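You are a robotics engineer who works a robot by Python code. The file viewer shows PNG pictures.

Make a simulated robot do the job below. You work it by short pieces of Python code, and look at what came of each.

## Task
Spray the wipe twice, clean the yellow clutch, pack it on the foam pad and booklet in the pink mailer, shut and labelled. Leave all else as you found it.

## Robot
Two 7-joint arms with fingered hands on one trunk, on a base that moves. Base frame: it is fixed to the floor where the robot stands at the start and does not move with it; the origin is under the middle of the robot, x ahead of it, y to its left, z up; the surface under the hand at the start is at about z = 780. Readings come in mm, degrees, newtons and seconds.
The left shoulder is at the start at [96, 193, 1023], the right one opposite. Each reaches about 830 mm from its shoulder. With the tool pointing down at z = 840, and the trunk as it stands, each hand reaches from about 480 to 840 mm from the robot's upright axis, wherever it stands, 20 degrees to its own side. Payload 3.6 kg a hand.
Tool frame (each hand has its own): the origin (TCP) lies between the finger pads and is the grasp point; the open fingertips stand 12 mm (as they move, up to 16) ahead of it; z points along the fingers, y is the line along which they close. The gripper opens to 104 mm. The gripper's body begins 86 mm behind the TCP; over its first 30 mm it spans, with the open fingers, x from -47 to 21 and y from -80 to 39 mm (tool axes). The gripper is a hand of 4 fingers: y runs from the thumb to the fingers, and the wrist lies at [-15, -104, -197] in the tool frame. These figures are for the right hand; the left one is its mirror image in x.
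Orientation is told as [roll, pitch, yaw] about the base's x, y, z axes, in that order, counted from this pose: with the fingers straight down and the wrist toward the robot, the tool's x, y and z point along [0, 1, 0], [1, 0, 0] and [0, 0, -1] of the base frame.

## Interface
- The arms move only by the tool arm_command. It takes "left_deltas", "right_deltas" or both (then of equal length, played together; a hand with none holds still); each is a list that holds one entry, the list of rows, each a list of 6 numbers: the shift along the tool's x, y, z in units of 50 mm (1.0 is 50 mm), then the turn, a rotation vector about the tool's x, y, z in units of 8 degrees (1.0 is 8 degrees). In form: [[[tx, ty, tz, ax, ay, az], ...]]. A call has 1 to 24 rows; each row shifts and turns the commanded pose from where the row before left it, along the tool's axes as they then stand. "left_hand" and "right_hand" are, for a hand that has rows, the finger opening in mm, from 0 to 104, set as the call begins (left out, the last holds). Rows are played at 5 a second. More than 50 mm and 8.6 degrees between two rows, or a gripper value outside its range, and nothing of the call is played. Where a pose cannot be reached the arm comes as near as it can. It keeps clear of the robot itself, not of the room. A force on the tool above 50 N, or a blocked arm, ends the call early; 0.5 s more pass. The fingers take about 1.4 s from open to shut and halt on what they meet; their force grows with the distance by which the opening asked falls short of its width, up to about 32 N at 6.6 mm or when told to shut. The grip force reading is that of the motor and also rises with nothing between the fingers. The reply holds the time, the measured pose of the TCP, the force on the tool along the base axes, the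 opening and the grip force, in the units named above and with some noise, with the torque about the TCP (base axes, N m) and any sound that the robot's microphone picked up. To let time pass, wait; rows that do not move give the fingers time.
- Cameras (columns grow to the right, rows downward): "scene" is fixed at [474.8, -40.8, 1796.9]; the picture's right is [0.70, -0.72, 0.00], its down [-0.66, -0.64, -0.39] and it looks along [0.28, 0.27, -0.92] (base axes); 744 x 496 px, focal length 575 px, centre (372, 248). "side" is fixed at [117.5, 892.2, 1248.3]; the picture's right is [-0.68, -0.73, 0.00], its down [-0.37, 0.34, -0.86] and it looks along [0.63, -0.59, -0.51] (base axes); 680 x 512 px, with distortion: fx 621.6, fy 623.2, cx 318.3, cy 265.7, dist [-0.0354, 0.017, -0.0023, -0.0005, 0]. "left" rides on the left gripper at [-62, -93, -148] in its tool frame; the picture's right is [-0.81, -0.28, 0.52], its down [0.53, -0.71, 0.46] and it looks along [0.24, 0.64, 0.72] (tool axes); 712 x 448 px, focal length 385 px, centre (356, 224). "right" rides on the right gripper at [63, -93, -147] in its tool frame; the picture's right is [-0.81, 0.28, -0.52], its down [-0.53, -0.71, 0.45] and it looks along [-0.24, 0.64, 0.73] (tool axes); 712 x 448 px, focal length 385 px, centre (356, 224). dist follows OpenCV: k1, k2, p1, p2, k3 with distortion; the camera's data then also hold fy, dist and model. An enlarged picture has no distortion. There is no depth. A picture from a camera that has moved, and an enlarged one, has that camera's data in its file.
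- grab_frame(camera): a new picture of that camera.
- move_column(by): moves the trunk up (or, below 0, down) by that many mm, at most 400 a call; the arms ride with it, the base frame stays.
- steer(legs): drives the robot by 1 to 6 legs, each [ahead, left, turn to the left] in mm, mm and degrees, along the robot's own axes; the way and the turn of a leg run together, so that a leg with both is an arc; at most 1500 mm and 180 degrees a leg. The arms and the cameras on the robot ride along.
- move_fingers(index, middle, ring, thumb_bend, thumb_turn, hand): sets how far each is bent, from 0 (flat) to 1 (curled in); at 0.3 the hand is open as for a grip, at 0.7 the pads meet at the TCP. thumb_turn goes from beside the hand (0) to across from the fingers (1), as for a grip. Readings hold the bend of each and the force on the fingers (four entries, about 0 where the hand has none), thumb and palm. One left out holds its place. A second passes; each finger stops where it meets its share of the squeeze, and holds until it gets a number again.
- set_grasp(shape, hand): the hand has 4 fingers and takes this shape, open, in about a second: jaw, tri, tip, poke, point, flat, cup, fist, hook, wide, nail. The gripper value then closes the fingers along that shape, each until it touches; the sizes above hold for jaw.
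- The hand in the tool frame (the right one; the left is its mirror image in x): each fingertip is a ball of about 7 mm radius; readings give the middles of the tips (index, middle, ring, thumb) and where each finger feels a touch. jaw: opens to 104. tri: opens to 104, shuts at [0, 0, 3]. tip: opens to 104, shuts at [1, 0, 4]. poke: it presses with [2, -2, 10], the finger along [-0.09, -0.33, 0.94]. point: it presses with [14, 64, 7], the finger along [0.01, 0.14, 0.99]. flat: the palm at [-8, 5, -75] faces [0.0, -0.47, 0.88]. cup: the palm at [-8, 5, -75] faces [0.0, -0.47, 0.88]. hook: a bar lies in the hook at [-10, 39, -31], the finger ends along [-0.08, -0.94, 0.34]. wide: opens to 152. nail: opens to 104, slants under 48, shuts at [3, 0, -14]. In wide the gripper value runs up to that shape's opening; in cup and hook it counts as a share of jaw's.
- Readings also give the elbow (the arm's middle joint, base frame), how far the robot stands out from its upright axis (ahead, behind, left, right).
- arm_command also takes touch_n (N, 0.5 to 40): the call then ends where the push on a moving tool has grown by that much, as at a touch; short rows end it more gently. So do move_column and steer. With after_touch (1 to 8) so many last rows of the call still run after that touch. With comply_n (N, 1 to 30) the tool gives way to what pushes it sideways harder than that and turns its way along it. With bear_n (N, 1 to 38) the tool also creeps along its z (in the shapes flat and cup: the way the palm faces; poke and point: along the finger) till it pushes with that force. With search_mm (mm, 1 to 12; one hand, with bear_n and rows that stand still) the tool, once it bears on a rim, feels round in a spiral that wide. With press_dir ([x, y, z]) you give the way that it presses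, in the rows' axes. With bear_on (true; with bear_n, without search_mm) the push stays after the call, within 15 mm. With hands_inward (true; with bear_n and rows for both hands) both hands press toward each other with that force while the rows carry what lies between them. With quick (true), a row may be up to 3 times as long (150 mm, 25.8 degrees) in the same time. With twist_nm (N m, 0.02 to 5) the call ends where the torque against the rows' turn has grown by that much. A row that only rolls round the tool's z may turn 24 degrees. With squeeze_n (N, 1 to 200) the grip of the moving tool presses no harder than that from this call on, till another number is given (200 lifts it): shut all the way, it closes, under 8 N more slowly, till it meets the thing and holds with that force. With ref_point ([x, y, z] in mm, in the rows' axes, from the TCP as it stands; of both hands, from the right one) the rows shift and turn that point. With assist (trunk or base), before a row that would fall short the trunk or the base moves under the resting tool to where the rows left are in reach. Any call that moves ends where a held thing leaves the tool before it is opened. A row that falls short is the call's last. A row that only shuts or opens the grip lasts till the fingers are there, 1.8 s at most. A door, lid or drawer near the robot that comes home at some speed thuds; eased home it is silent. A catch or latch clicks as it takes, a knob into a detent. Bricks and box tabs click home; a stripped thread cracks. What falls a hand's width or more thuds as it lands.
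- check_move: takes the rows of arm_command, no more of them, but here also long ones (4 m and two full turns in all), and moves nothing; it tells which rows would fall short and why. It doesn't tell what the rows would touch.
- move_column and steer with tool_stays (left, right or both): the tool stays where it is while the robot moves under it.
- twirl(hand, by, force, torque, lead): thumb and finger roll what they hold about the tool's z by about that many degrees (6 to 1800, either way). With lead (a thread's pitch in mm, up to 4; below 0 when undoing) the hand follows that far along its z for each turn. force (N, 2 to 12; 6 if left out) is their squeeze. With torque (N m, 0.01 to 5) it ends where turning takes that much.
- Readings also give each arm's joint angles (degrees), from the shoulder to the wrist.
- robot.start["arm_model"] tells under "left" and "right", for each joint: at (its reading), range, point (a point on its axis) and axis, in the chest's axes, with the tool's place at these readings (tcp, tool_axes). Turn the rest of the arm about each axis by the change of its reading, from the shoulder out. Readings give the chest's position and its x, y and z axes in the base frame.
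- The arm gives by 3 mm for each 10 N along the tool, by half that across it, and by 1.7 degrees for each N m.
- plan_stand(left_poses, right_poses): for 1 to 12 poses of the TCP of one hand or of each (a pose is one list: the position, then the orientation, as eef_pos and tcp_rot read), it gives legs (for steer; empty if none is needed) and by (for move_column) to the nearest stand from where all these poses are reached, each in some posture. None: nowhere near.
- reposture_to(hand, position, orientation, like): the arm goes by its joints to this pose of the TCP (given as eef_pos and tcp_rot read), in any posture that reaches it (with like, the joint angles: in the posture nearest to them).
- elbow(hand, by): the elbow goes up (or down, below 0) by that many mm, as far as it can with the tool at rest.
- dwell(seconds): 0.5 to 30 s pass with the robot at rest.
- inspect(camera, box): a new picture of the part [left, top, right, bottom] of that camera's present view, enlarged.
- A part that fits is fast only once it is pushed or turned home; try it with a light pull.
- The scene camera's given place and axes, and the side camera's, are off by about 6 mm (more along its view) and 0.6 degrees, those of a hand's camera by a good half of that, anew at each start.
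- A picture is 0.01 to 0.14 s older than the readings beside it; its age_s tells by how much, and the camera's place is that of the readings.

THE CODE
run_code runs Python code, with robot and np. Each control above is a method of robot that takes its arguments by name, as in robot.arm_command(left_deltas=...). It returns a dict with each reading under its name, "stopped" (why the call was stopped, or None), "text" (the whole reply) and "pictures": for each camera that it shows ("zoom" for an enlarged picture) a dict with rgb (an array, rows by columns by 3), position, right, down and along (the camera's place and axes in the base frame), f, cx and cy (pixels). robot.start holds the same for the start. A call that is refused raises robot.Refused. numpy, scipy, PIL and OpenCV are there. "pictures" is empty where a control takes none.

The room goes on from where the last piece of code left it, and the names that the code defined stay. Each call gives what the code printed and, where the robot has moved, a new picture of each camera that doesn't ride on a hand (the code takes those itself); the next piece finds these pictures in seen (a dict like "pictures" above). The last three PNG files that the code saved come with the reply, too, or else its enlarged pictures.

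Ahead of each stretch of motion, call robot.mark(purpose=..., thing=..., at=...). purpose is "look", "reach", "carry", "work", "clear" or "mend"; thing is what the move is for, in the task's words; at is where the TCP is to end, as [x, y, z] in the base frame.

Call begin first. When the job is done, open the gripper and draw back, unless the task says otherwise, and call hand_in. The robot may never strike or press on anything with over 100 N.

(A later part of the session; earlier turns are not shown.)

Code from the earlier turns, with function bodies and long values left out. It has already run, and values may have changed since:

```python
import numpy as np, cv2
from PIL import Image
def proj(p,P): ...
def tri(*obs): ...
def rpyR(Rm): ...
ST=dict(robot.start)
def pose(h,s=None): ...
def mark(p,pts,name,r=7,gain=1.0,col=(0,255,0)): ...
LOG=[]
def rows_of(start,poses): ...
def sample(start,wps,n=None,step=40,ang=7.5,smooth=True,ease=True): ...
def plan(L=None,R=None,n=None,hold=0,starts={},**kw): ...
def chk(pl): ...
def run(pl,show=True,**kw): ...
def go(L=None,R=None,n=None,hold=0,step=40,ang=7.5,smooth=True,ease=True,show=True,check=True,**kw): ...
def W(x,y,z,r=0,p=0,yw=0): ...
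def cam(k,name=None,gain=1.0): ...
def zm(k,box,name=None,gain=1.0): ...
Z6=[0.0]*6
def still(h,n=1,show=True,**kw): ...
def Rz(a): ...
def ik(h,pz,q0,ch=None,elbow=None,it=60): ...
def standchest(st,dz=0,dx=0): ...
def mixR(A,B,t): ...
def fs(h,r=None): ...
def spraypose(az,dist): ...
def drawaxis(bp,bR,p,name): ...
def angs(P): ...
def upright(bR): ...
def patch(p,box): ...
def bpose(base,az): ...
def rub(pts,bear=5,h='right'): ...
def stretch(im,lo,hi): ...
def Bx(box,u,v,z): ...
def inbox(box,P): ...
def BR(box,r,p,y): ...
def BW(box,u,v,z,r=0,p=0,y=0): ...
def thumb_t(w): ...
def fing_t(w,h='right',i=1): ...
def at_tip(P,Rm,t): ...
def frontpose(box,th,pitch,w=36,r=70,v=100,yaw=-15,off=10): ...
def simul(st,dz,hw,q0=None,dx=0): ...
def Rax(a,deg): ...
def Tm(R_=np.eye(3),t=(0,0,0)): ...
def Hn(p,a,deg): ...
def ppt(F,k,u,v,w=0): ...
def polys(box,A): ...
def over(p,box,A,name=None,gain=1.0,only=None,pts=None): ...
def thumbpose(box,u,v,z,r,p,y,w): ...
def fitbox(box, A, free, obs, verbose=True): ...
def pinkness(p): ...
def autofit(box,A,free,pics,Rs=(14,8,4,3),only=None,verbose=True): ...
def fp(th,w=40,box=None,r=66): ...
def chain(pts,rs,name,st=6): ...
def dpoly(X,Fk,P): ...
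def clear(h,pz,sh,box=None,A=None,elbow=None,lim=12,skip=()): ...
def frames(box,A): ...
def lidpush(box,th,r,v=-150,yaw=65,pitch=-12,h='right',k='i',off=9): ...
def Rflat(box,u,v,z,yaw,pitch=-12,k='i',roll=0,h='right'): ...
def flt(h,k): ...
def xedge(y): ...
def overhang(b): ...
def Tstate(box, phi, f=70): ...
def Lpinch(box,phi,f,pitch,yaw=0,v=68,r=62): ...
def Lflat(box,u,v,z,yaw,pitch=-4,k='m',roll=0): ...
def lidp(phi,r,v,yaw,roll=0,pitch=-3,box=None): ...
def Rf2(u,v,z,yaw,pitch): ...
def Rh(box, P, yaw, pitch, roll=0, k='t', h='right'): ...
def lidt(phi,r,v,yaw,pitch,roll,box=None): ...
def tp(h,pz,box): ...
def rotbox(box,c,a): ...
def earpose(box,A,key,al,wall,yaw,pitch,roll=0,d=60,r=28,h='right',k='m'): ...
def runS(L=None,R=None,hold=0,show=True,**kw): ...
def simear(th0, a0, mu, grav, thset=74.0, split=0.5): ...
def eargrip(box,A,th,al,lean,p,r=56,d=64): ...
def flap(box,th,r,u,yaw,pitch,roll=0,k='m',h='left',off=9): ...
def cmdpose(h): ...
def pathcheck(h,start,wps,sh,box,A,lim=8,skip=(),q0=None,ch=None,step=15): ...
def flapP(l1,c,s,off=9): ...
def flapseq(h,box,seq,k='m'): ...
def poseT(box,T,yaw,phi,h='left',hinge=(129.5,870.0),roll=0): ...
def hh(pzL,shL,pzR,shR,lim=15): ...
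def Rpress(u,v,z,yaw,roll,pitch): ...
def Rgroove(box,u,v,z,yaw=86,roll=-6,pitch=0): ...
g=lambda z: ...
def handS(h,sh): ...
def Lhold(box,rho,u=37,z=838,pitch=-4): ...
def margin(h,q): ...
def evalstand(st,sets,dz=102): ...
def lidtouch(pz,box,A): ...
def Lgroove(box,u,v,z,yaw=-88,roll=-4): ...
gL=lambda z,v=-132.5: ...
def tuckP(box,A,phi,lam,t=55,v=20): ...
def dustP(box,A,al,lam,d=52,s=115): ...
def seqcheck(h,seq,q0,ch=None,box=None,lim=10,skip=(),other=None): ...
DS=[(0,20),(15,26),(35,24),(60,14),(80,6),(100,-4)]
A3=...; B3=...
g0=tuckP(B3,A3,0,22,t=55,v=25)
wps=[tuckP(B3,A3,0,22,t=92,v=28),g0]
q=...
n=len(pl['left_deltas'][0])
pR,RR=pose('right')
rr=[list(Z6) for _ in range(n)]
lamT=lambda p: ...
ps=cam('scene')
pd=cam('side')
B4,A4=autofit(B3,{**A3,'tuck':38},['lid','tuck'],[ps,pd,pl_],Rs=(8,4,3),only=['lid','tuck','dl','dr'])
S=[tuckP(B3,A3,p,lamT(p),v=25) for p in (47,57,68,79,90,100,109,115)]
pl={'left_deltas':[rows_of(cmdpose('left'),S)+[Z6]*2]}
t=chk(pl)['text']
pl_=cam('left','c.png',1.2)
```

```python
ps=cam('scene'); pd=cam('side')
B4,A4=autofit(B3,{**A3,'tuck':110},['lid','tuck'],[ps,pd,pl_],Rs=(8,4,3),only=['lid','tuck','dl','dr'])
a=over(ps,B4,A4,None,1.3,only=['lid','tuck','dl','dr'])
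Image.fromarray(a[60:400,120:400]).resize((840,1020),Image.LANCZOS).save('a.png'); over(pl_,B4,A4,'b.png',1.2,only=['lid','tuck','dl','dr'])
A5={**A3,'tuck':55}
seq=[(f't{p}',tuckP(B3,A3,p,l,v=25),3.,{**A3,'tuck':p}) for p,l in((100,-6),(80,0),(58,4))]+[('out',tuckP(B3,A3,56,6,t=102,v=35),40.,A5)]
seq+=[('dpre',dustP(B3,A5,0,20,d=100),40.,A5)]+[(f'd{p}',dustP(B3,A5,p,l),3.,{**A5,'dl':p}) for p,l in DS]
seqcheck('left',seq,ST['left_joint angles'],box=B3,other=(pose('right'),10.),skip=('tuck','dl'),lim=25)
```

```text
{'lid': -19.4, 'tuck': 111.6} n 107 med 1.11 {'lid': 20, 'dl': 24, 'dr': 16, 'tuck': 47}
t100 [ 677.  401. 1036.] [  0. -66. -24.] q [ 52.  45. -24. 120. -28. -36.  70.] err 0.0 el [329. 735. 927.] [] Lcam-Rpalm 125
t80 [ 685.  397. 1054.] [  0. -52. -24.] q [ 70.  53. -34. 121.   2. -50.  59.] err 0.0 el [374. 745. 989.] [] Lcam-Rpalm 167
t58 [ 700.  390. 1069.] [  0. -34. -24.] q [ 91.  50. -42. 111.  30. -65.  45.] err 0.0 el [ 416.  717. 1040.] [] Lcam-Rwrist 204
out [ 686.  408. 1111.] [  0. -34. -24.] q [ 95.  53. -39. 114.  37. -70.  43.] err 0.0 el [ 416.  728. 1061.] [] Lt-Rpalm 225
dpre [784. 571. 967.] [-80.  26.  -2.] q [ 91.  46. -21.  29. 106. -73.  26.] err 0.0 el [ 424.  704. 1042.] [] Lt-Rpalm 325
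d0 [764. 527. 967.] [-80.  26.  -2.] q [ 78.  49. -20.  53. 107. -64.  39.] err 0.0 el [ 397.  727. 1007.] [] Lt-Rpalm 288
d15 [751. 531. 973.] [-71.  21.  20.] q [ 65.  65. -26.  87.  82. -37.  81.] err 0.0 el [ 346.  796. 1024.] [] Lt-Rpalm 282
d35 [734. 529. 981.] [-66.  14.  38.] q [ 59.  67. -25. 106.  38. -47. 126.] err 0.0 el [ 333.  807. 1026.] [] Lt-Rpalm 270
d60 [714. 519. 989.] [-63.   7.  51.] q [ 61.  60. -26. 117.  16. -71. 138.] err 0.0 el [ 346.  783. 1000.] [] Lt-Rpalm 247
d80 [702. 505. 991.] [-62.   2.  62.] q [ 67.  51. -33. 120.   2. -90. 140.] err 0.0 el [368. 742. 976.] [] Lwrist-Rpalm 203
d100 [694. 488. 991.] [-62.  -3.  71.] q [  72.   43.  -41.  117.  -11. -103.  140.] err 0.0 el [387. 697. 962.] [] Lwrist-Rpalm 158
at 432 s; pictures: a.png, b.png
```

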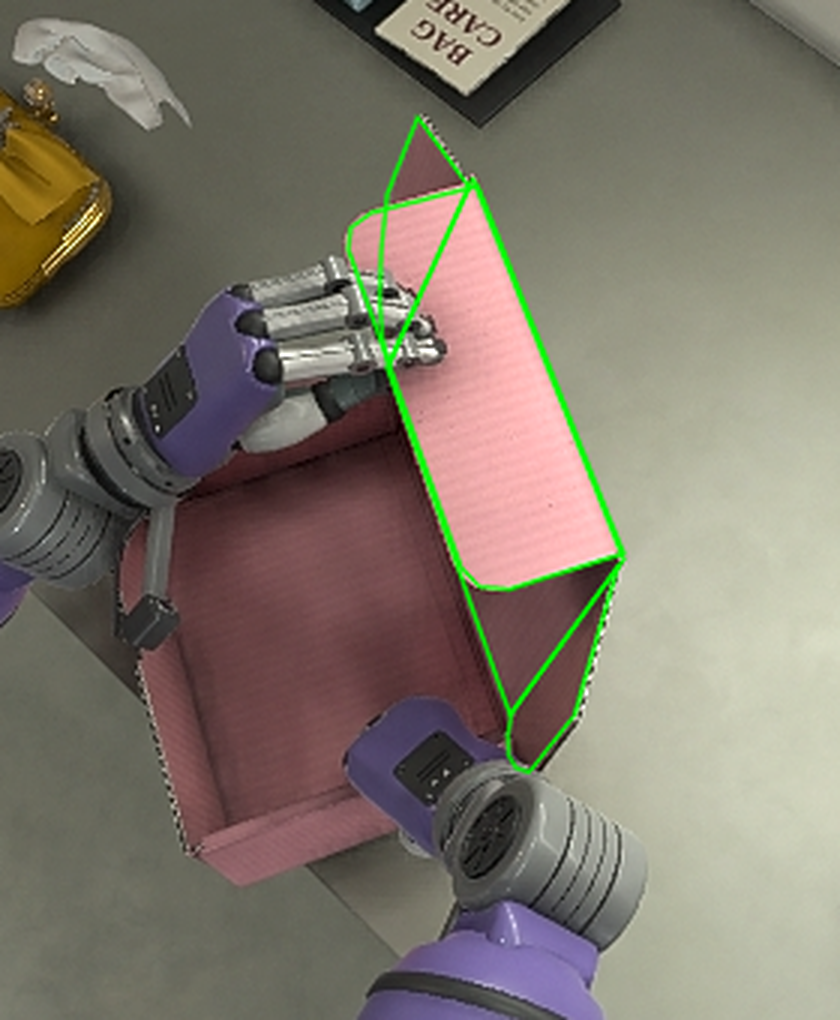

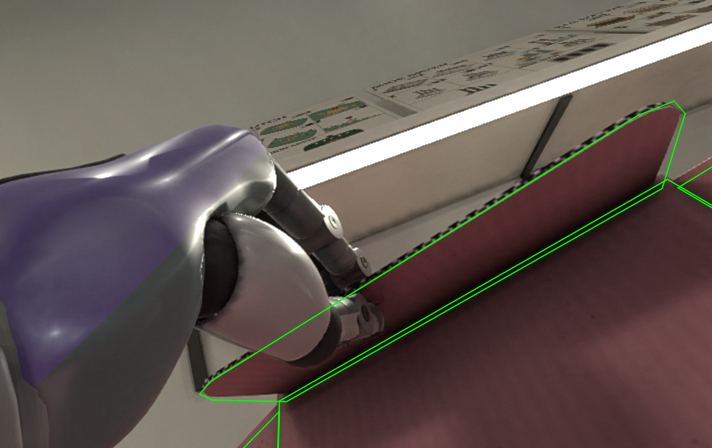

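```python
S=[tuckP(B3,A3,p,l,v=25) for p,l in((110,-9),(102,-7),(93,-4),(84,-1),(75,1),(67,2),(61,3),(58,3))]
pl={'left_deltas':[rows_of(cmdpose('left'),S)+[Z6]*1]}
t=chk(pl)['text']
if t.startswith('every'): run(pl); fs('left')
def lidP(box,A,s,v,n): return ppt(frames(box,A),'lid',172+s,v,n)
dpre=dustP(B3,A5,0,26,d=98); out=tuckP(B3,A3,56,6,t=100,v=36)
wps=[out,(lidP(B3,A5,222,130,108),mixR(out[1],dpre[1],0.4)),(lidP(B3,A5,150,222,48),mixR(out[1],dpre[1],0.85)),dpre,dustP(B3,A5,0,24)]
pathcheck('left',pose('left'),wps,40.,B3,A5,lim=12)
```

```text
9 rows: every row is in reach
left fingertips at the last pose, as now bent (base frame): [[705.0, 382.0, 1066.0], [711.0, 396.0, 1066.0], [716.0, 413.0, 1070.0], [698.0, 391.0, 1060.0]]
t 433.8 stopped None base [8.7, 418.4, -20.8] chest [68.8, 398.8, 1139.1]
  left [699.8, 389.7, 1065.4] [-0.3, -32.8, -24.8] F [-1.0, -2.0, 1.3] w 0.0 g 32.1 ff [18.8, 7.0, 4.5, 0.1, 29.5, 0.0] q [89.6, 49.0, -39.3, 110.5, 32.1, -66.6, 41.8] el [418.7, 711.4, 1033.6]
  right [525.6, 281.4, 821.3] [-0.2, -5.0, 89.7] F [2.4, 0.0, 5.4] w 7.6 g 24.7 ff [7.2, 10.8, 7.3, 0.1, 23.8, 0.0] q [105.9, 16.3, -86.8, 64.7, 117.4, -65.9, -73.0] el [275.1, 53.1, 1052.5]
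  extra {'left_touch': [[-5.5, 0.3, 3.7], [11.8, 1.3, 2.7], [27.9, 1.3, -0.9], [-1.3, -1.6, 3.2]], 'right_touch': [[7.8, 23.4, 4.9], [-7.7, 17.0, 4.8], [-27.3, 8.2, -0.8], [3.8, 11.8, -3.5]], "left joints allow a turn about the tool's z of": [190.0, -70.0], 'stops so far': 1}
t 433.8 tips [[-5.6, 3.5, 3.9], [12.5, 5.0, 2.7], [26.8, 4.1, -1.3], [-1.2, -5.9, 2.9]] bend [0.7, 0.71, 0.71, 0.72, 1.0] ff [18.8, 7.0, 4.5, 0.1, 29.5, 0.0] touch [[-5.5, 0.3, 3.7], [11.8, 1.3, 2.7], [27.9, 1.3, -0.9], [-1.3, -1.6, 3.2]] F None {}
left end q [ 73.   48.4 -12.3  60.5  97.8 -61.5  45.7]
at 434 s; pictures: scene, side
```

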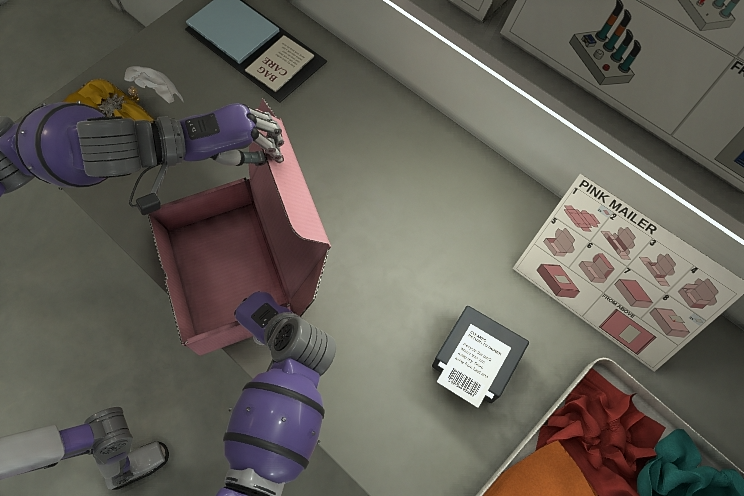

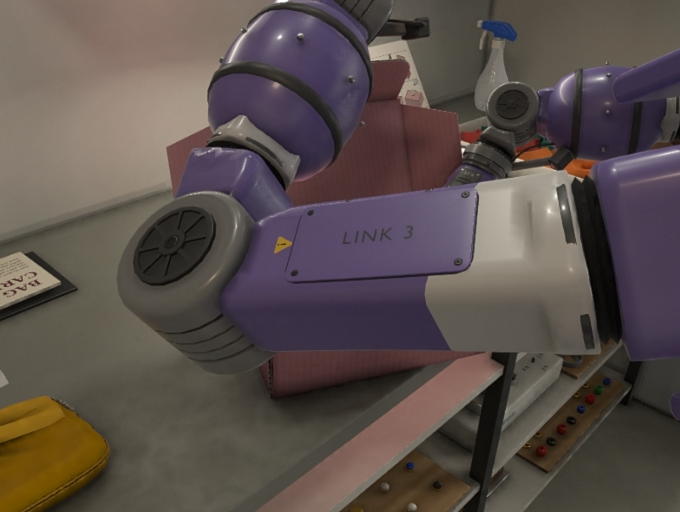

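```python
robot.mark(purpose='reach',thing='pink mailer: left dust flap, to crease it',at=[float(x) for x in dpre[0]])
pl=plan(L=wps[:4],starts={'left':cmdpose('left')},step=35,ang=7.5)
pl['left_deltas'][0]=[list(Z6)]+pl['left_deltas'][0]
t=chk(pl)['text']
if t.startswith('every'): run(pl,left_hand=40)
ps=cam('scene'); pd=cam('side'); pl_=cam('left')
B4,A4=autofit(B3,A5,['x','y','yaw','lid','tuck'],[ps,pd,pl_],Rs=(10,5,3),only=['lid','tuck','dl','dr','f','l1','l2'])
a=over(ps,B4,A4,None,1.3,only=['lid','tuck','dl','dr','f','l2'])
Image.fromarray(a[60:400,120:400]).resize((840,1020),Image.LANCZOS).save('a.png'); over(pl_,B4,A4,'b.png',1.2,only=['lid','tuck','dl','dr','l2'])
```

```text
17 rows: every row is in reach
left fingertips at the last pose, as now bent (base frame): [[790.0, 565.0, 971.0], [783.0, 570.0, 955.0], [777.0, 577.0, 943.0], [778.0, 567.0, 971.0]]
t 439.1 stopped None base [8.7, 418.4, -20.8] chest [68.2, 400.0, 1138.7]
  left [782.9, 570.5, 968.4] [-77.1, 24.5, 4.7] F [-0.6, -0.1, -0.4] w 37.8 g 0.1 ff [0.0, 0.0, 0.0, 0.1, 0.0, 0.0] q [78.6, 49.0, -12.5, 49.6, 98.5, -64.7, 38.7] el [396.0, 728.2, 1009.1]
  right [525.5, 281.3, 821.3] [-0.3, -4.8, 89.6] F [0.5, -0.4, 5.6] w 7.6 g 24.9 ff [7.3, 10.6, 7.2, 0.0, 23.7, 0.0] q [106.0, 16.5, -86.8, 64.9, 117.4, -65.8, -72.9] el [273.5, 49.9, 1047.7]
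  extra {'right_touch': [[8.1, 24.0, 4.5], [-7.4, 17.2, 4.3], [-27.5, 7.8, 0.1], [3.6, 12.0, -4.5]], "left joints allow a turn about the tool's z of": [40.0, -40.0], 'stops so far': 1}
{'x': 554.6, 'y': 429.2, 'yaw': -24.9, 'lid': -19.5, 'tuck': 56.1} n 173 med 0.7 {'dr': 18, 'dl': 36, 'lid': 20, 'f': 23, 'tuck': 49, 'l1': 14, 'l2': 13}
at 439 s; pictures: scene, side, a.png, b.png
```

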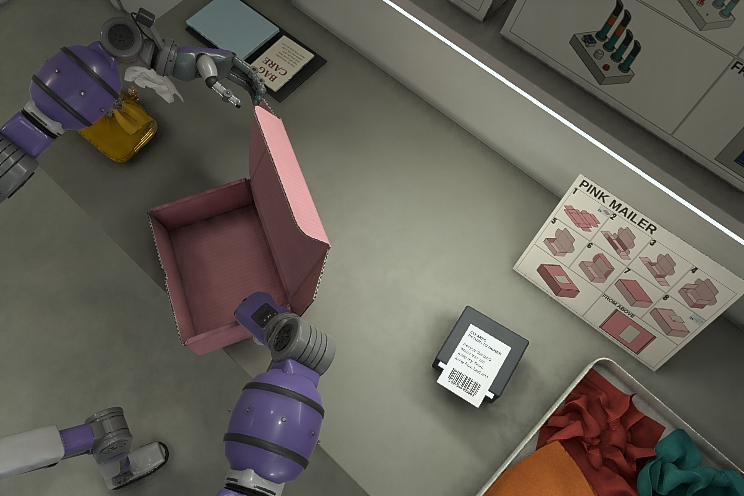

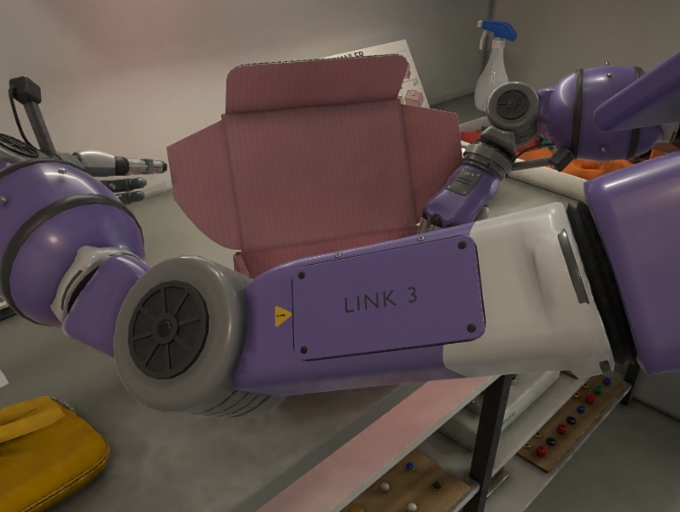

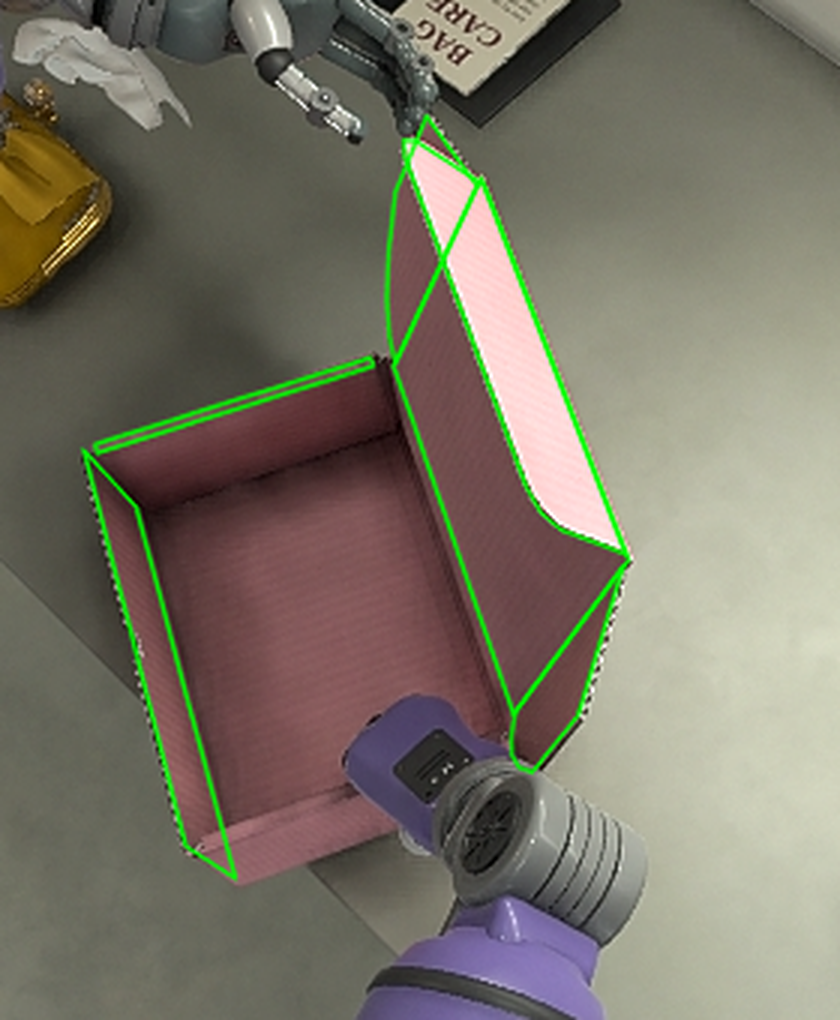

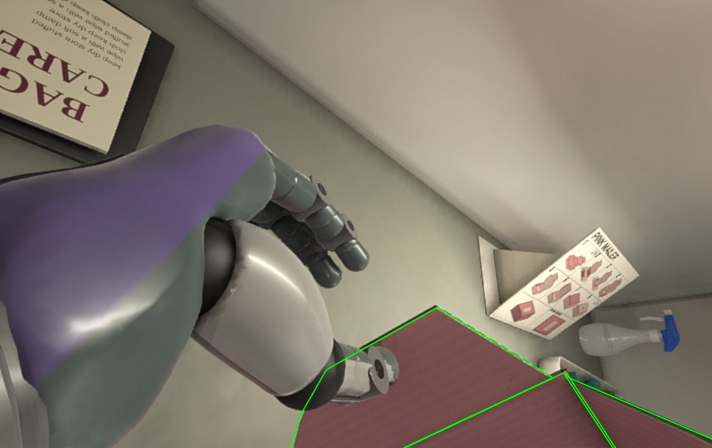

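```python
pl_dust=pl_
g0=dustP(B4,A4,0,24)
robot.mark(purpose='reach',thing='pink mailer: left dust flap, to crease it',at=[float(x) for x in g0[0]])
go(L=[g0],step=20,show=False)
robot.mark(purpose='work',thing='pink mailer: crease the left dust flap',at=[float(x) for x in dustP(B4,A4,100,-2)[0]])
still('left',1,left_hand=0,show=False); fs('left'); print(ST['left_wrist_force'],ST['left_grasp_force'])
lamD=lambda p: np.interp(p,[0,15,35,60,80,102],[24,28,26,17,8,-2])
S=[dustP(B4,A4,p,lamD(p)) for p in (3,8,14,21,29,37,46,56)]
pl={'left_deltas':[rows_of(cmdpose('left'),S)+[Z6]*2]}
if abs(np.array(ST['left_wrist_force'])).max()<8 and ST['left_grasp_force']>10:
    t=chk(pl)['text']
    if t.startswith('every'): run(pl); fs('left'); fs('right')
pl_=cam('left','c.png',1.2)
```

```text
t 442.3 tips [[-3.9, 5.9, 3.6], [11.7, 7.8, 4.4], [28.1, 7.8, 0.5], [0.4, -6.6, 2.4]] bend [0.7, 0.7, 0.7, 0.7, 1.0] ff [11.7, 6.5, 2.7, 0.0, 21.1, 0.1] touch [[-3.7, 3.0, 2.0], [11.4, 1.8, 1.1], [26.7, 2.7, -1.9], [-0.1, -2.3, 5.8]] F [0.22, 0.09, 0.14] {}
[-0.8, -1.1, 0.8] 31.6
10 rows: every row is in reach
left fingertips at the last pose, as now bent (base frame): [[730.0, 520.0, 988.0], [724.0, 523.0, 974.0], [715.0, 529.0, 962.0], [721.0, 512.0, 986.0]]
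t 444.6 stopped None base [8.7, 418.5, -20.8] chest [68.2, 400.1, 1139.0]
  left [721.4, 519.4, 987.3] [-63.4, 6.7, 50.7] F [0.9, 0.8, -0.1] w 0.1 g 32.1 ff [17.4, 11.2, 3.9, 0.0, 31.5, 0.0] q [57.3, 53.7, -18.0, 115.3, 14.5, -71.2, 129.6] el [342.0, 765.3, 968.7]
  right [525.3, 281.4, 821.2] [-0.1, -4.9, 89.7] F [1.6, 0.7, 4.8] w 7.6 g 24.5 ff [7.1, 10.7, 7.0, 0.0, 24.1, 0.0] q [106.0, 16.3, -86.8, 64.7, 117.4, -66.0, -73.0] el [273.3, 53.5, 1048.0]
  extra {'left_mean force': [0.19, 0.8, -0.09], 'left_touch': [[-5.8, 2.9, 2.1], [9.5, 3.8, 2.6], [27.5, 3.8, -1.7], [-0.8, -1.4, 3.4]], 'right_mean force': [0.47, 0.29, 5.71], 'right_touch': [[8.0, 24.1, 4.9], [-7.0, 17.0, 4.5], [-27.2, 8.6, -0.1], [3.8, 11.7, -4.4]], "left joints allow a turn about the tool's z of": [360.0, -90.0], 'stops so far': 1}
t 444.6 tips [[-5.9, 7.3, 3.7], [9.2, 7.0, 4.2], [27.2, 7.8, -0.3], [-1.4, -4.7, 2.5]] bend [0.7, 0.7, 0.7, 0.71, 1.0] ff [17.4, 11.2, 3.9, 0.0, 31.5, 0.0] touch [[-5.8, 2.9, 2.1], [9.5, 3.8, 2.6], [27.5, 3.8, -1.7], [-0.8, -1.4, 3.4]] F [0.19, 0.8, -0.09] {}
t 444.6 tips [[5.7, 28.2, 5.8], [-9.0, 20.8, 4.5], [-28.8, 12.3, -0.6], [5.9, 8.4, -4.1]] bend [0.53, 0.59, 0.66, 0.76, 1.0] ff [7.1, 10.7, 7.0, 0.0, 24.1, 0.0] touch [[8.0, 24.1, 4.9], [-7.0, 17.0, 4.5], [-27.2, 8.6, -0.1], [3.8, 11.7, -4.4]] F [0.47, 0.29, 5.71] {}
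at 445 s; pictures: scene, side, c.png
```

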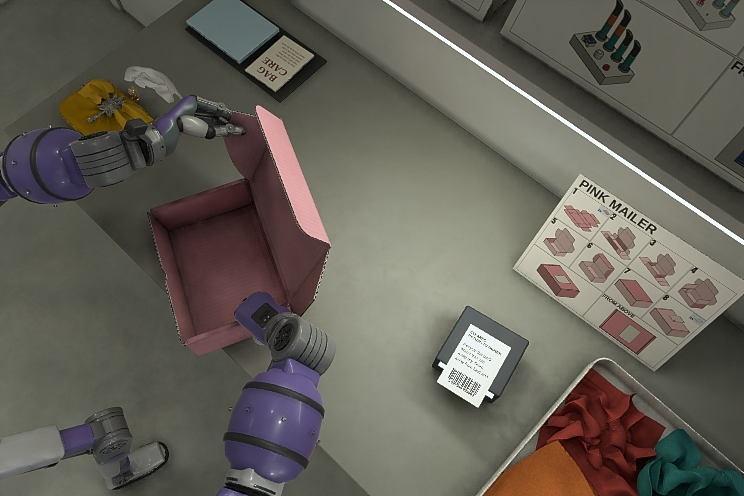

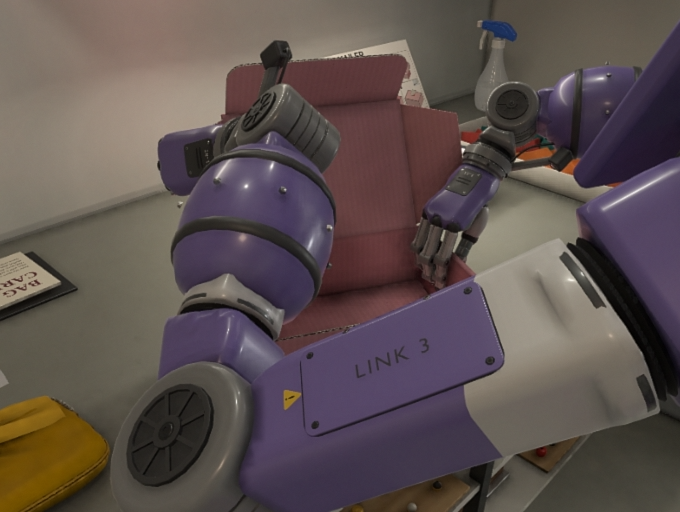

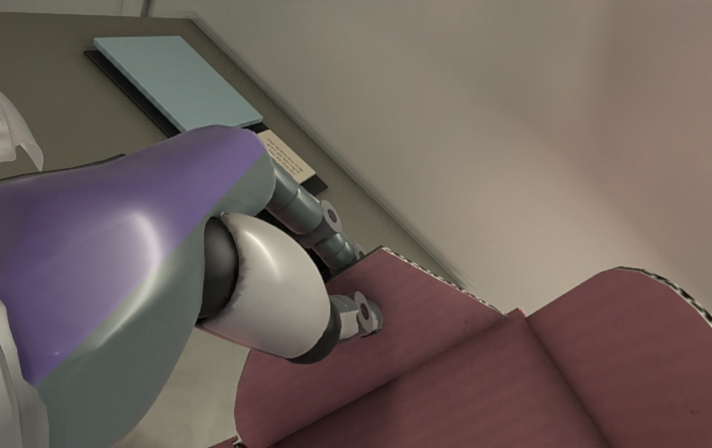

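```python
S=[dustP(B4,A4,p,lamD(p)) for p in (63,72,82,92,99,101)]+[dustP(B4,A4,p,l) for p,l in((97,-1),(89,1),(80,2),(71,3),(62,3),(55,3),(52,3))]
pl={'left_deltas':[rows_of(cmdpose('left'),S)+[Z6]]}
t=chk(pl)['text']
if t.startswith('every'): run(pl); fs('left'); fs('right')
pl_=cam('left','c.png',1.2)
```

```text
14 rows: every row is in reach
left fingertips at the last pose, as now bent (base frame): [[734.0, 519.0, 988.0], [728.0, 522.0, 974.0], [720.0, 529.0, 960.0], [722.0, 514.0, 987.0]]
Traceback (most recent call last):
  File "code278", line 5, in <module>
    if t.startswith('every'): run(pl); fs('left'); fs('right')
                              ~~~^^^^
  File "code17", line 49, in run
    def run(pl,show=True,**kw): return upd(robot.arm_command(**pl,**kw),show)
                                           ~~~~~~~~~~~~~~~~~^^^^^^^^^^^
Refused: row 11 steps farther than a row can; nothing moved
at 445 s; pictures: scene, side
```

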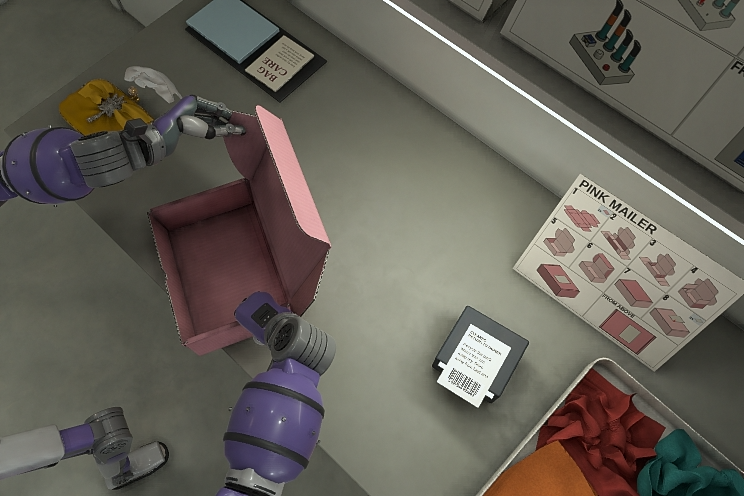

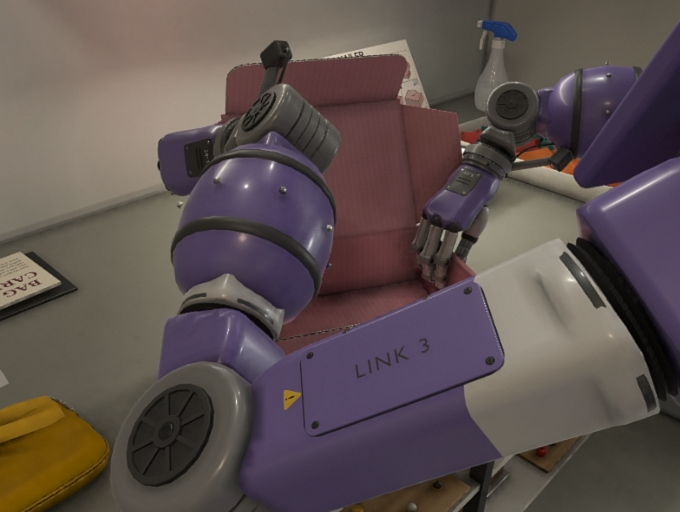

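```python
S=[dustP(B4,A4,p,lamD(p)) for p in (63,72,82,92,99,101)]+[dustP(B4,A4,p,l) for p,l in((97,-1),(89,0),(80,1),(71,2),(62,3),(55,3),(52,3))]
pl={'left_deltas':[rows_of(cmdpose('left'),S)+[Z6]]}
t=chk(pl)['text']
if t.startswith('every'): run(pl); fs('left'); fs('right')
pl_=cam('left','c.png',1.2)
```

```text
14 rows: every row is in reach
left fingertips at the last pose, as now bent (base frame): [[734.0, 519.0, 988.0], [728.0, 522.0, 974.0], [720.0, 529.0, 960.0], [722.0, 514.0, 987.0]]
t 447.9 stopped None base [8.7, 418.4, -20.8] chest [67.9, 399.8, 1138.7]
  left [723.9, 519.7, 987.3] [-67.1, 15.1, 33.1] F [2.5, -0.3, 4.8] w 0.1 g 31.4 ff [16.4, 10.9, 3.4, 0.0, 30.7, 0.0] q [53.6, 62.4, -13.6, 106.6, 44.0, -48.5, 114.9] el [330.3, 799.1, 999.9]
  right [524.6, 280.7, 821.8] [-0.2, -5.0, 89.6] F [-0.4, -0.1, 4.5] w 7.5 g 24.4 ff [7.5, 10.7, 6.7, 0.0, 24.2, 0.1] q [105.9, 16.5, -86.8, 65.0, 117.4, -65.7, -72.8] el [273.8, 50.2, 1049.2]
  extra {'left_touch': [[-6.7, 1.9, 2.3], [11.1, 1.8, 4.1], [26.4, 2.0, -0.5], [0.6, -2.3, 2.7]], 'right_touch': [[7.8, 23.6, 5.2], [-7.4, 16.9, 4.8], [-27.2, 8.7, -0.7], [3.9, 11.3, -3.9]], "left joints allow a turn about the tool's z of": [170.0, -130.0], 'stops so far': 1}
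t 447.9 tips [[-6.1, 6.9, 2.7], [11.2, 5.8, 4.3], [27.5, 7.2, -0.1], [0.1, -4.8, 2.8]] bend [0.71, 0.7, 0.7, 0.71, 1.0] ff [16.4, 10.9, 3.4, 0.0, 30.7, 0.0] touch [[-6.7, 1.9, 2.3], [11.1, 1.8, 4.1], [26.4, 2.0, -0.5], [0.6, -2.3, 2.7]] F None {}
t 447.9 tips [[5.7, 28.2, 5.8], [-9.0, 20.8, 4.5], [-28.8, 12.3, -0.6], [5.9, 8.4, -4.1]] bend [0.53, 0.59, 0.66, 0.76, 1.0] ff [7.5, 10.7, 6.7, 0.0, 24.2, 0.1] touch [[7.8, 23.6, 5.2], [-7.4, 16.9, 4.8], [-27.2, 8.7, -0.7], [3.9, 11.3, -3.9]] F None {}
at 448 s; pictures: scene, side, c.png
```

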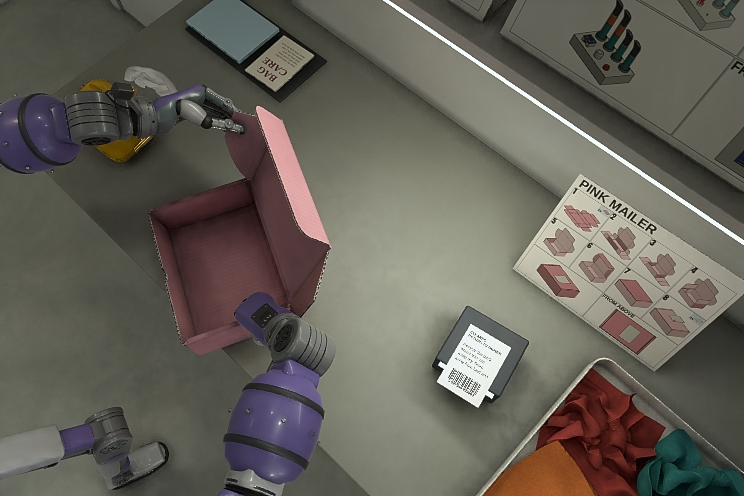

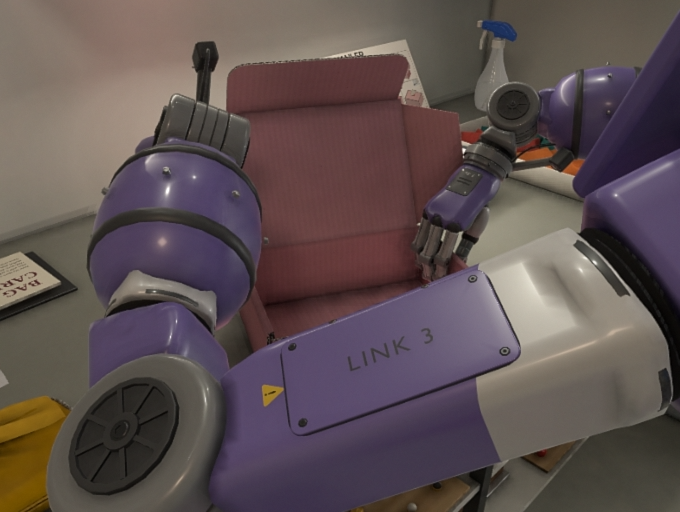

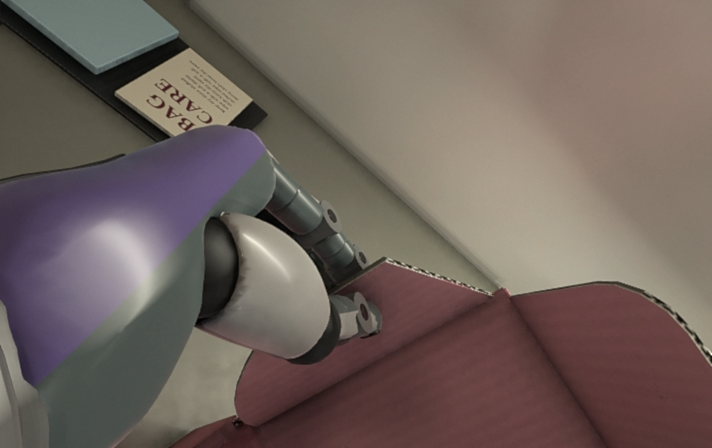

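```python
zL=zm('left',[0,0,286,180],'a.png',1.3)
zS=zm('scene',[170,0,335,110],'b.png',1.3)
PADC=np.array([(884,956,801),(891,779,801),(1016,787,801),(1009,958,801)],float); BKC=np.array([(886.5,754,797),(895,665,797),(1018,675,797),(1011,766,797)],float)
mark(zL,np.r_[PADC,BKC],'a.png',r=1.5,gain=1.3); mark(zS,np.r_[PADC,BKC],'b.png',r=1.5,gain=1.3)
zD=zm('side',[0,235,120,325],'c.png',1.3)
```

```text
at 448 s; pictures: a.png, b.png, c.png
```

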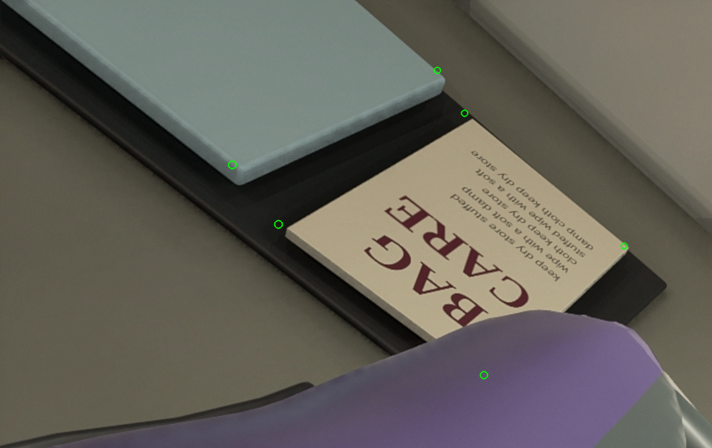

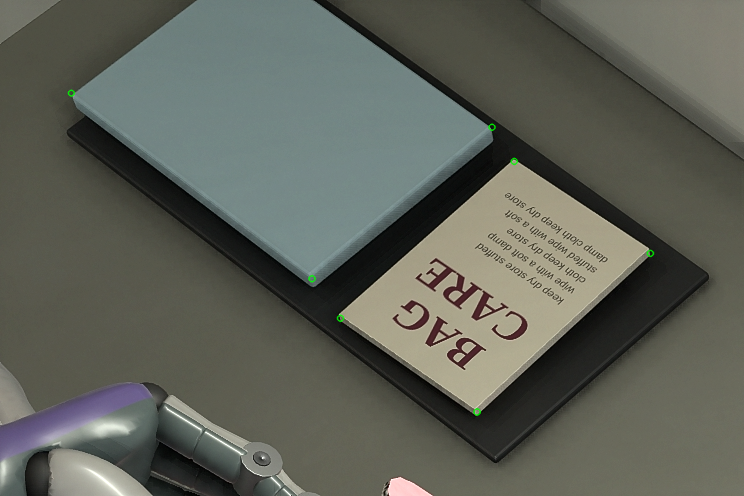

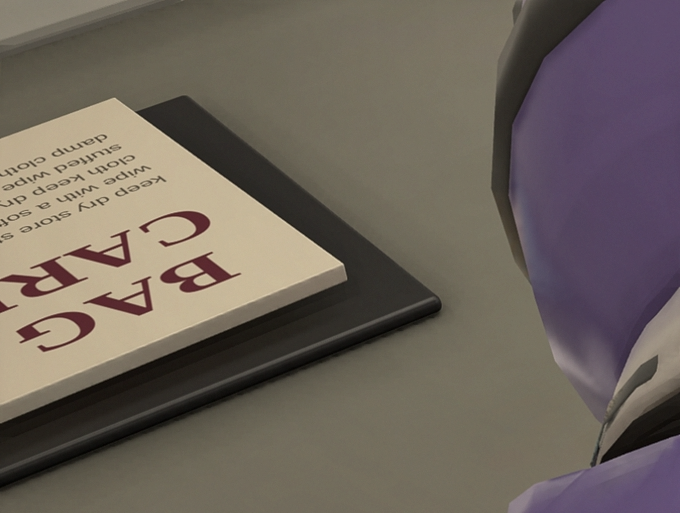

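```python
print('bk fl',tri((zS,341,317),(zL,286,229)))
print('bk bl',tri((zS,514,161),(zL,472,120)))
print('bk br',tri((zS,650,253),(zL,628,250),(zD,113,98)),tri((zS,650,253),(zD,113,98)))
print('bk fr',tri((zS,476,409),(zD,344,264)))
P=tri((zS,476,409),(zD,344,264))[0]; print('thick px',proj(zD,P),proj(zD,P-[0,0,5]))
print('plate fr',tri((zS,497,457),(zD,438,299)),'br',tri((zS,709,274),(zD,186,96),(zL,667,285)))
print('pad fr',tri((zS,311,278),(zL,239,172)),'br',tri((zS,492,131),(zL,444,79)))
P=tri((zS,311,278),(zL,239,172))[0]; print('thick px',proj(zL,P),proj(zL,P-[0,0,8]))
zC=zm('scene',[45,55,195,175],'a.png',1.5)
```

```text
bk fl (array([885. , 750. , 800.6]), [1.0, 1.0])
bk bl (array([1008.2,  761. ,  800.6]), [1.5, 1.5])
bk br (array([1019. ,  674.7,  796.6]), [0.9, 2.4, 2.1]) (array([1018.8,  676. ,  797. ]), [1.0, 1.0])
bk fr (array([895.3, 665.6, 797.8]), [0.2, 0.2])
thick px [343.3 263.6] [347.5 280.7]
plate fr (array([889.3, 647.5, 782.9]), [0.6, 0.6]) br (array([1036.6,  652.9,  782.7]), [1.4, 1.1, 2.4])
pad fr (array([888.7, 774.8, 804.4]), [1.4, 1.4]) br (array([1012.2,  781.2,  803.7]), [1.0, 1.0])
thick px [238.1 167.9] [234.9 183.3]
at 448 s; pictures: a.png
```

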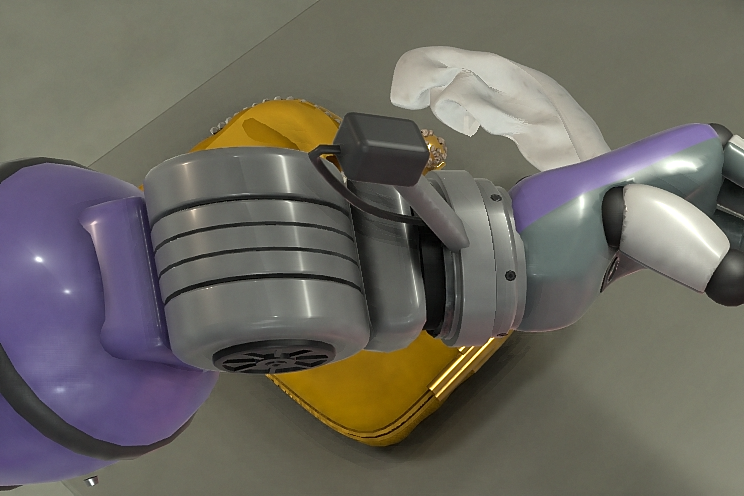

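```python
BT=(np.array([660.,400.]),0.)
pR,RR=pose('right'); relp=inbox(B4,pR); relR=Rz(-B4[1])@RR
Rtar=(Bx(BT,*relp),Rz(BT[1])@relR); print(relp,Rtar[0],rpyR(Rtar[1]))
gp=W(950,868,793,0,0,2.5); gb=W(953,712,792,0,0,5.5); gc=W(604,890,800,0,0,3); pb=W(660,397,785,0,0,0); pbh=W(650,420,930,0,0,0)
qL0=np.array([70,40,-40,100,70,-80,30.])
for st in [(200,570,-8),(215,570,-12),(215,600,-10),(190,600,-15),(215,540,-8),(215,620,-20),(170,620,-12),(225,580,0)]:
    for dz in (102,40):
        ch=standchest(st,dz,-21*dz/102); o=[]
        for nm,pz in(('pad',gp),('bk',gb),('cl',gc),('clup',(gc[0]+[0,0,120],gc[1])),('hi',pbh),('box',pb)):
            q,e,a,pts=ik('left',pz,qL0,ch,it=120); o.append(f'{nm} m{margin("left",q):.0f} e{e+a:.0f} q4 {q[3]:.0f} q6 {q[5]:.0f}')
        q,e,a,pts=ik('right',Rtar,ST['right_joint angles'],ch,it=120); o.append(f'R m{margin("right",q):.0f} e{e+a:.0f} q4 {q[3]:.0f}')
        print(st,dz,' | '.join(o))
```

```text
[  35.1 -147.3  821.8] [695.1 252.7 821.8] [ -0.2  -5.  114.5]
(200, 570, -8) 102 pad m44 e0 q4 46 q6 -55 | bk m46 e0 q4 53 q6 -62 | cl m8 e0 q4 136 q6 -39 | clup m1 e0 q4 143 q6 -34 | hi m0 e0 q4 108 q6 -115 | box m12 e0 q4 96 q6 -103 | R m18 e0 q4 50
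(200, 570, -8) 40 pad m50 e0 q4 59 q6 -65 | bk m43 e0 q4 64 q6 -72 | cl m1 e0 q4 143 q6 -35 | clup m1 e0 q4 143 q6 -36 | hi m0 e0 q4 109 q6 -115 | box m2 e0 q4 102 q6 -113 | R m16 e0 q4 61
(215, 570, -12) 102 pad m57 e0 q4 59 q6 -58 | bk m49 e0 q4 65 q6 -66 | cl m5 e0 q4 139 q6 -37 | clup m0 e20 q4 144 q6 -29 | hi m0 e0 q4 114 q6 -115 | box m8 e0 q4 101 q6 -107 | R m18 e0 q4 51
(215, 570, -12) 40 pad m48 e0 q4 69 q6 -67 | bk m39 e0 q4 75 q6 -76 | cl m0 e17 q4 144 q6 -32 | clup m0 e21 q4 144 q6 -27 | hi m0 e0 q4 115 q6 -115 | box m0 e1 q4 108 q6 -115 | R m16 e0 q4 62
(215, 600, -10) 102 pad m56 e0 q4 60 q6 -59 | bk m48 e0 q4 61 q6 -67 | cl m2 e0 q4 142 q6 -45 | clup m0 e53 q4 144 q6 -37 | hi m0 e0 q4 106 q6 -115 | box m10 e0 q4 93 q6 -105 | R m16 e0 q4 47
(215, 600, -10) 40 pad m47 e0 q4 70 q6 -68 | bk m39 e0 q4 72 q6 -76 | cl m0 e52 q4 144 q6 -40 | clup m0 e54 q4 144 q6 -37 | hi m0 e0 q4 107 q6 -115 | box m1 e0 q4 100 q6 -114 | R m13 e0 q4 59
(190, 600, -15) 102 pad m52 e0 q4 54 q6 -57 | bk m51 e0 q4 57 q6 -64 | cl m4 e0 q4 140 q6 -42 | clup m0 e25 q4 144 q6 -34 | hi m0 e0 q4 107 q6 -115 | box m11 e0 q4 94 q6 -104 | R m9 e10 q4 24
(190, 600, -15) 40 pad m49 e0 q4 65 q6 -66 | bk m41 e0 q4 68 q6 -74 | cl m0 e23 q4 144 q6 -37 | clup m0 e27 q4 144 q6 -33 | hi m0 e0 q4 108 q6 -115 | box m2 e0 q4 101 q6 -113 | R m8 e0 q4 36
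(215, 540, -8) 102 pad m48 e0 q4 50 q6 -56 | bk m51 e0 q4 60 q6 -64 | cl m9 e0 q4 135 q6 -32 | clup m3 e0 q4 141 q6 -26 | hi m0 e0 q4 116 q6 -115 | box m9 e0 q4 104 q6 -106 | R m23 e0 q4 62
(215, 540, -8) 40 pad m50 e0 q4 62 q6 -65 | bk m42 e0 q4 70 q6 -73 | cl m3 e0 q4 141 q6 -28 | clup m3 e0 q4 141 q6 -28 | hi m0 e0 q4 117 q6 -115 | box m0 e1 q4 111 q6 -115 | R m21 e0 q4 71
(215, 620, -20) 102 pad m55 e0 q4 71 q6 -60 | bk m45 e0 q4 73 q6 -70 | cl m0 e22 q4 144 q6 -46 | clup m0 e103 q4 144 q6 -30 | hi m0 e0 q4 110 q6 -115 | box m7 e0 q4 97 q6 -108 | R m8 e11 q4 22
(215, 620, -20) 40 pad m47 e0 q4 80 q6 -68 | bk m36 e0 q4 82 q6 -79 | cl m0 e95 q4 144 q6 -37 | clup m0 e89 q4 144 q6 -40 | hi m0 e0 q4 111 q6 -115 | box m0 e0 q4 104 q6 -115 | R m6 e0 q4 35
(170, 620, -12) 102 pad m38 e0 q4 40 q6 -54 | bk m37 e0 q4 39 q6 -58 | cl m6 e0 q4 138 q6 -48 | clup m0 e2 q4 144 q6 -45 | hi m0 e0 q4 96 q6 -115 | box m17 e0 q4 83 q6 -98 | R m8 e27 q4 24
(170, 620, -12) 40 pad m50 e0 q4 54 q6 -65 | bk m45 e0 q4 54 q6 -70 | cl m0 e4 q4 144 q6 -45 | clup m0 e9 q4 144 q6 -47 | hi m0 e0 q4 98 q6 -115 | box m7 e0 q4 90 q6 -108 | R m0 e11 q4 2
(225, 580, 0) 102 pad m46 e0 q4 48 q6 -57 | bk m37 e0 q4 51 q6 -62 | cl m5 e0 q4 139 q6 -48 | clup m0 e11 q4 144 q6 -46 | hi m0 e0 q4 104 q6 -115 | box m13 e0 q4 90 q6 -102 | R m23 e0 q4 68
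(225, 580, 0) 40 pad m48 e0 q4 61 q6 -67 | bk m41 e0 q4 63 q6 -73 | cl m0 e14 q4 144 q6 -45 | clup m0 e18 q4 144 q6 -50 | hi m0 e0 q4 104 q6 -115 | box m4 e0 q4 97 q6 -111 | R m19 e0 q4 76
at 448 s; pictures: none, as the robot has not moved
```

```python
seenz={}
for r in LOG:
    if 'chest position' in r and 'robot x, y, heading' in r:
        st=r['robot x, y, heading']; c=Rz(-st[2])@(np.array(r['chest position'])-[st[0],st[1],0]); seenz.setdefault(int(round(c[2]/15)*15),np.round(c,1))
print(sorted(seenz.items()))
import itertools
def ev(st,dz,BT,verbose=False):
    ch=standchest(st,dz,-21*dz/102); o=[]; M=[]
    Rtar=(Bx(BT,*relp),Rz(BT[1])@relR)
    for nm,pz in(('pad',gp),('bk',gb),('cl',gc),('clup',(gc[0]+[0,-40,90],gc[1])),('hi',BW(BT,-5,25,895)),('box',BW(BT,0,0,785))):
        q,e,a,pts=ik('left',pz,qL0,ch,it=60); m=min(margin('left',q),(q[3]-25)/1.5)-(e+a); M.append(m); o.append(f'{nm} {m:.0f}')
    q,e,a,pts=ik('right',Rtar,ST['right_joint angles'],ch,it=60); m=min(margin('right',q),(q[3]-25)/1.5)-(e+a); M.append(m); o.append(f'R {m:.0f}')
    return min(M),' '.join(o)
res=[]
for x,y,hd,dz,bx,by,yw in itertools.product((190,220),(500,540,570),(-12,-4),(102,160),(660,710),(400,),(0,-12)):
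    m,s=ev((x,y,hd),dz,(np.array([bx,by],float),yw)); res.append((round(m,1),(x,y,hd,dz,bx,by,yw),s))
for r in sorted(res,reverse=True)[:14]: print(r)
print([r for r in sorted(res,reverse=True) if r[1][3]==102][:6])
```

```text
[(1035, array([  77.9,    1.6, 1034.6])), (1140, array([  61.6,    5.4, 1137.2]))]
(np.float64(4.4), (220, 500, -12, 160, 710, 400, -12), 'pad 4 bk 19 cl 22 clup 7 hi 16 box 30 R 18')
(np.float64(4.4), (220, 500, -12, 160, 660, 400, -12), 'pad 4 bk 19 cl 22 clup 7 hi 9 box 25 R 31')
(np.float64(3.8), (220, 500, -4, 102, 710, 400, -12), 'pad 9 bk 21 cl 15 clup 4 hi 10 box 23 R 33')
(np.float64(3.4), (190, 500, -12, 102, 710, 400, -12), 'pad 3 bk 19 cl 18 clup 7 hi 12 box 24 R 17')
(np.float64(3.4), (190, 500, -12, 102, 660, 400, -12), 'pad 3 bk 19 cl 18 clup 7 hi 5 box 18 R 31')
(np.float64(3.2), (220, 500, -4, 102, 660, 400, -12), 'pad 9 bk 21 cl 15 clup 4 hi 3 box 17 R 41')
(np.float64(2.2), (220, 500, -4, 102, 710, 400, 0), 'pad 9 bk 21 cl 15 clup 4 hi 2 box 16 R 19')
(np.float64(2.2), (220, 500, -12, 102, 710, 400, -12), 'pad 17 bk 28 cl 14 clup 2 hi 7 box 21 R 26')
(np.float64(1.2), (220, 540, -12, 160, 710, 400, -12), 'pad 12 bk 20 cl 16 clup 1 hi 15 box 30 R 13')
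(np.float64(1.2), (220, 540, -12, 160, 660, 400, -12), 'pad 12 bk 20 cl 16 clup 1 hi 8 box 24 R 27')
(np.float64(1.1), (190, 540, -12, 102, 710, 400, -12), 'pad 11 bk 19 cl 12 clup 1 hi 12 box 24 R 12')
(np.float64(1.1), (190, 540, -12, 102, 660, 400, -12), 'pad 11 bk 19 cl 12 clup 1 hi 4 box 18 R 28')
(np.float64(0.9), (190, 570, -4, 102, 710, 400, -12), 'pad 3 bk 9 cl 11 clup 1 hi 16 box 22 R 17')
(np.float64(0.9), (190, 570, -4, 102, 660, 400, 0), 'pad 3 bk 9 cl 11 clup 1 hi 1 box 15 R 18')
[(np.float64(3.8), (220, 500, -4, 102, 710, 400, -12), 'pad 9 bk 21 cl 15 clup 4 hi 10 box 23 R 33'), (np.float64(3.4), (190, 500, -12, 102, 710, 400, -12), 'pad 3 bk 19 cl 18 clup 7 hi 12 box 24 R 17'), (np.float64(3.4), (190, 500, -12, 102, 660, 400, -12), 'pad 3 bk 19 cl 18 clup 7 hi 5 box 18 R 31'), (np.float64(3.2), (220, 500, -4, 102, 660, 400, -12), 'pad 9 bk 21 cl 15 clup 4 hi 3 box 17 R 41'), (np.float64(2.2), (220, 500, -4, 102, 710, 400, 0), 'pad 9 bk 21 cl 15 clup 4 hi 2 box 16 R 19'), (np.float64(2.2), (220, 500, -12, 102, 710, 400, -12), 'pad 17 bk 28 cl 14 clup 2 hi 7 box 21 R 26')]
at 448 s; pictures: none, as the robot has not moved
```

```python
STL=(205,520,-9.); BT=(np.array([690.,395.]),-5.)
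print(ev(STL,102,BT))
def ride(pz,s0,s1):
    Rw=Rz(s1[2]-s0[2]); return (Rw@(pz[0]-[s0[0],s0[1],0])+[s1[0],s1[1],0],Rw@pz[1])
s0=ST['robot x, y, heading']
Ppre=ride(W(850,868,945,0,0,2.5),STL,s0); print(Ppre[0],rpyR(Ppre[1]))
A6={**A4,'dl':50}
out=dustP(B4,A6,51,3,d=100)
wps=[out,(out[0]*0.45+Ppre[0]*0.55+[-8,8,8],mixR(out[1],Ppre[1],0.5)),Ppre]
pathcheck('left',pose('left'),wps,104.,B4,A6,lim=12)
pl=plan(L=wps,starts={'left':cmdpose('left')},step=35,ang=7.8); pl['left_deltas'][0]=[list(Z6)]+pl['left_deltas'][0]
robot.mark(purpose='reach',thing='foam pad',at=[950,868,793])
t=chk(pl)['text']
```

```text
(np.float64(2.027558301136688), 'pad 11 bk 21 cl 13 clup 2 hi 3 box 17 R 20')
[711.2 627.1 945. ] [ 0.   0.  -9.3]
left end q [ 80.6  65.5 -32.1  89.8  58.3 -75.5  24. ]
15 rows: every row is in reach
left fingertips at the last pose, as now bent (base frame): [[717.0, 620.0, 941.0], [719.0, 637.0, 940.0], [723.0, 652.0, 944.0], [707.0, 628.0, 941.0]]
at 448 s; pictures: scene, side
```

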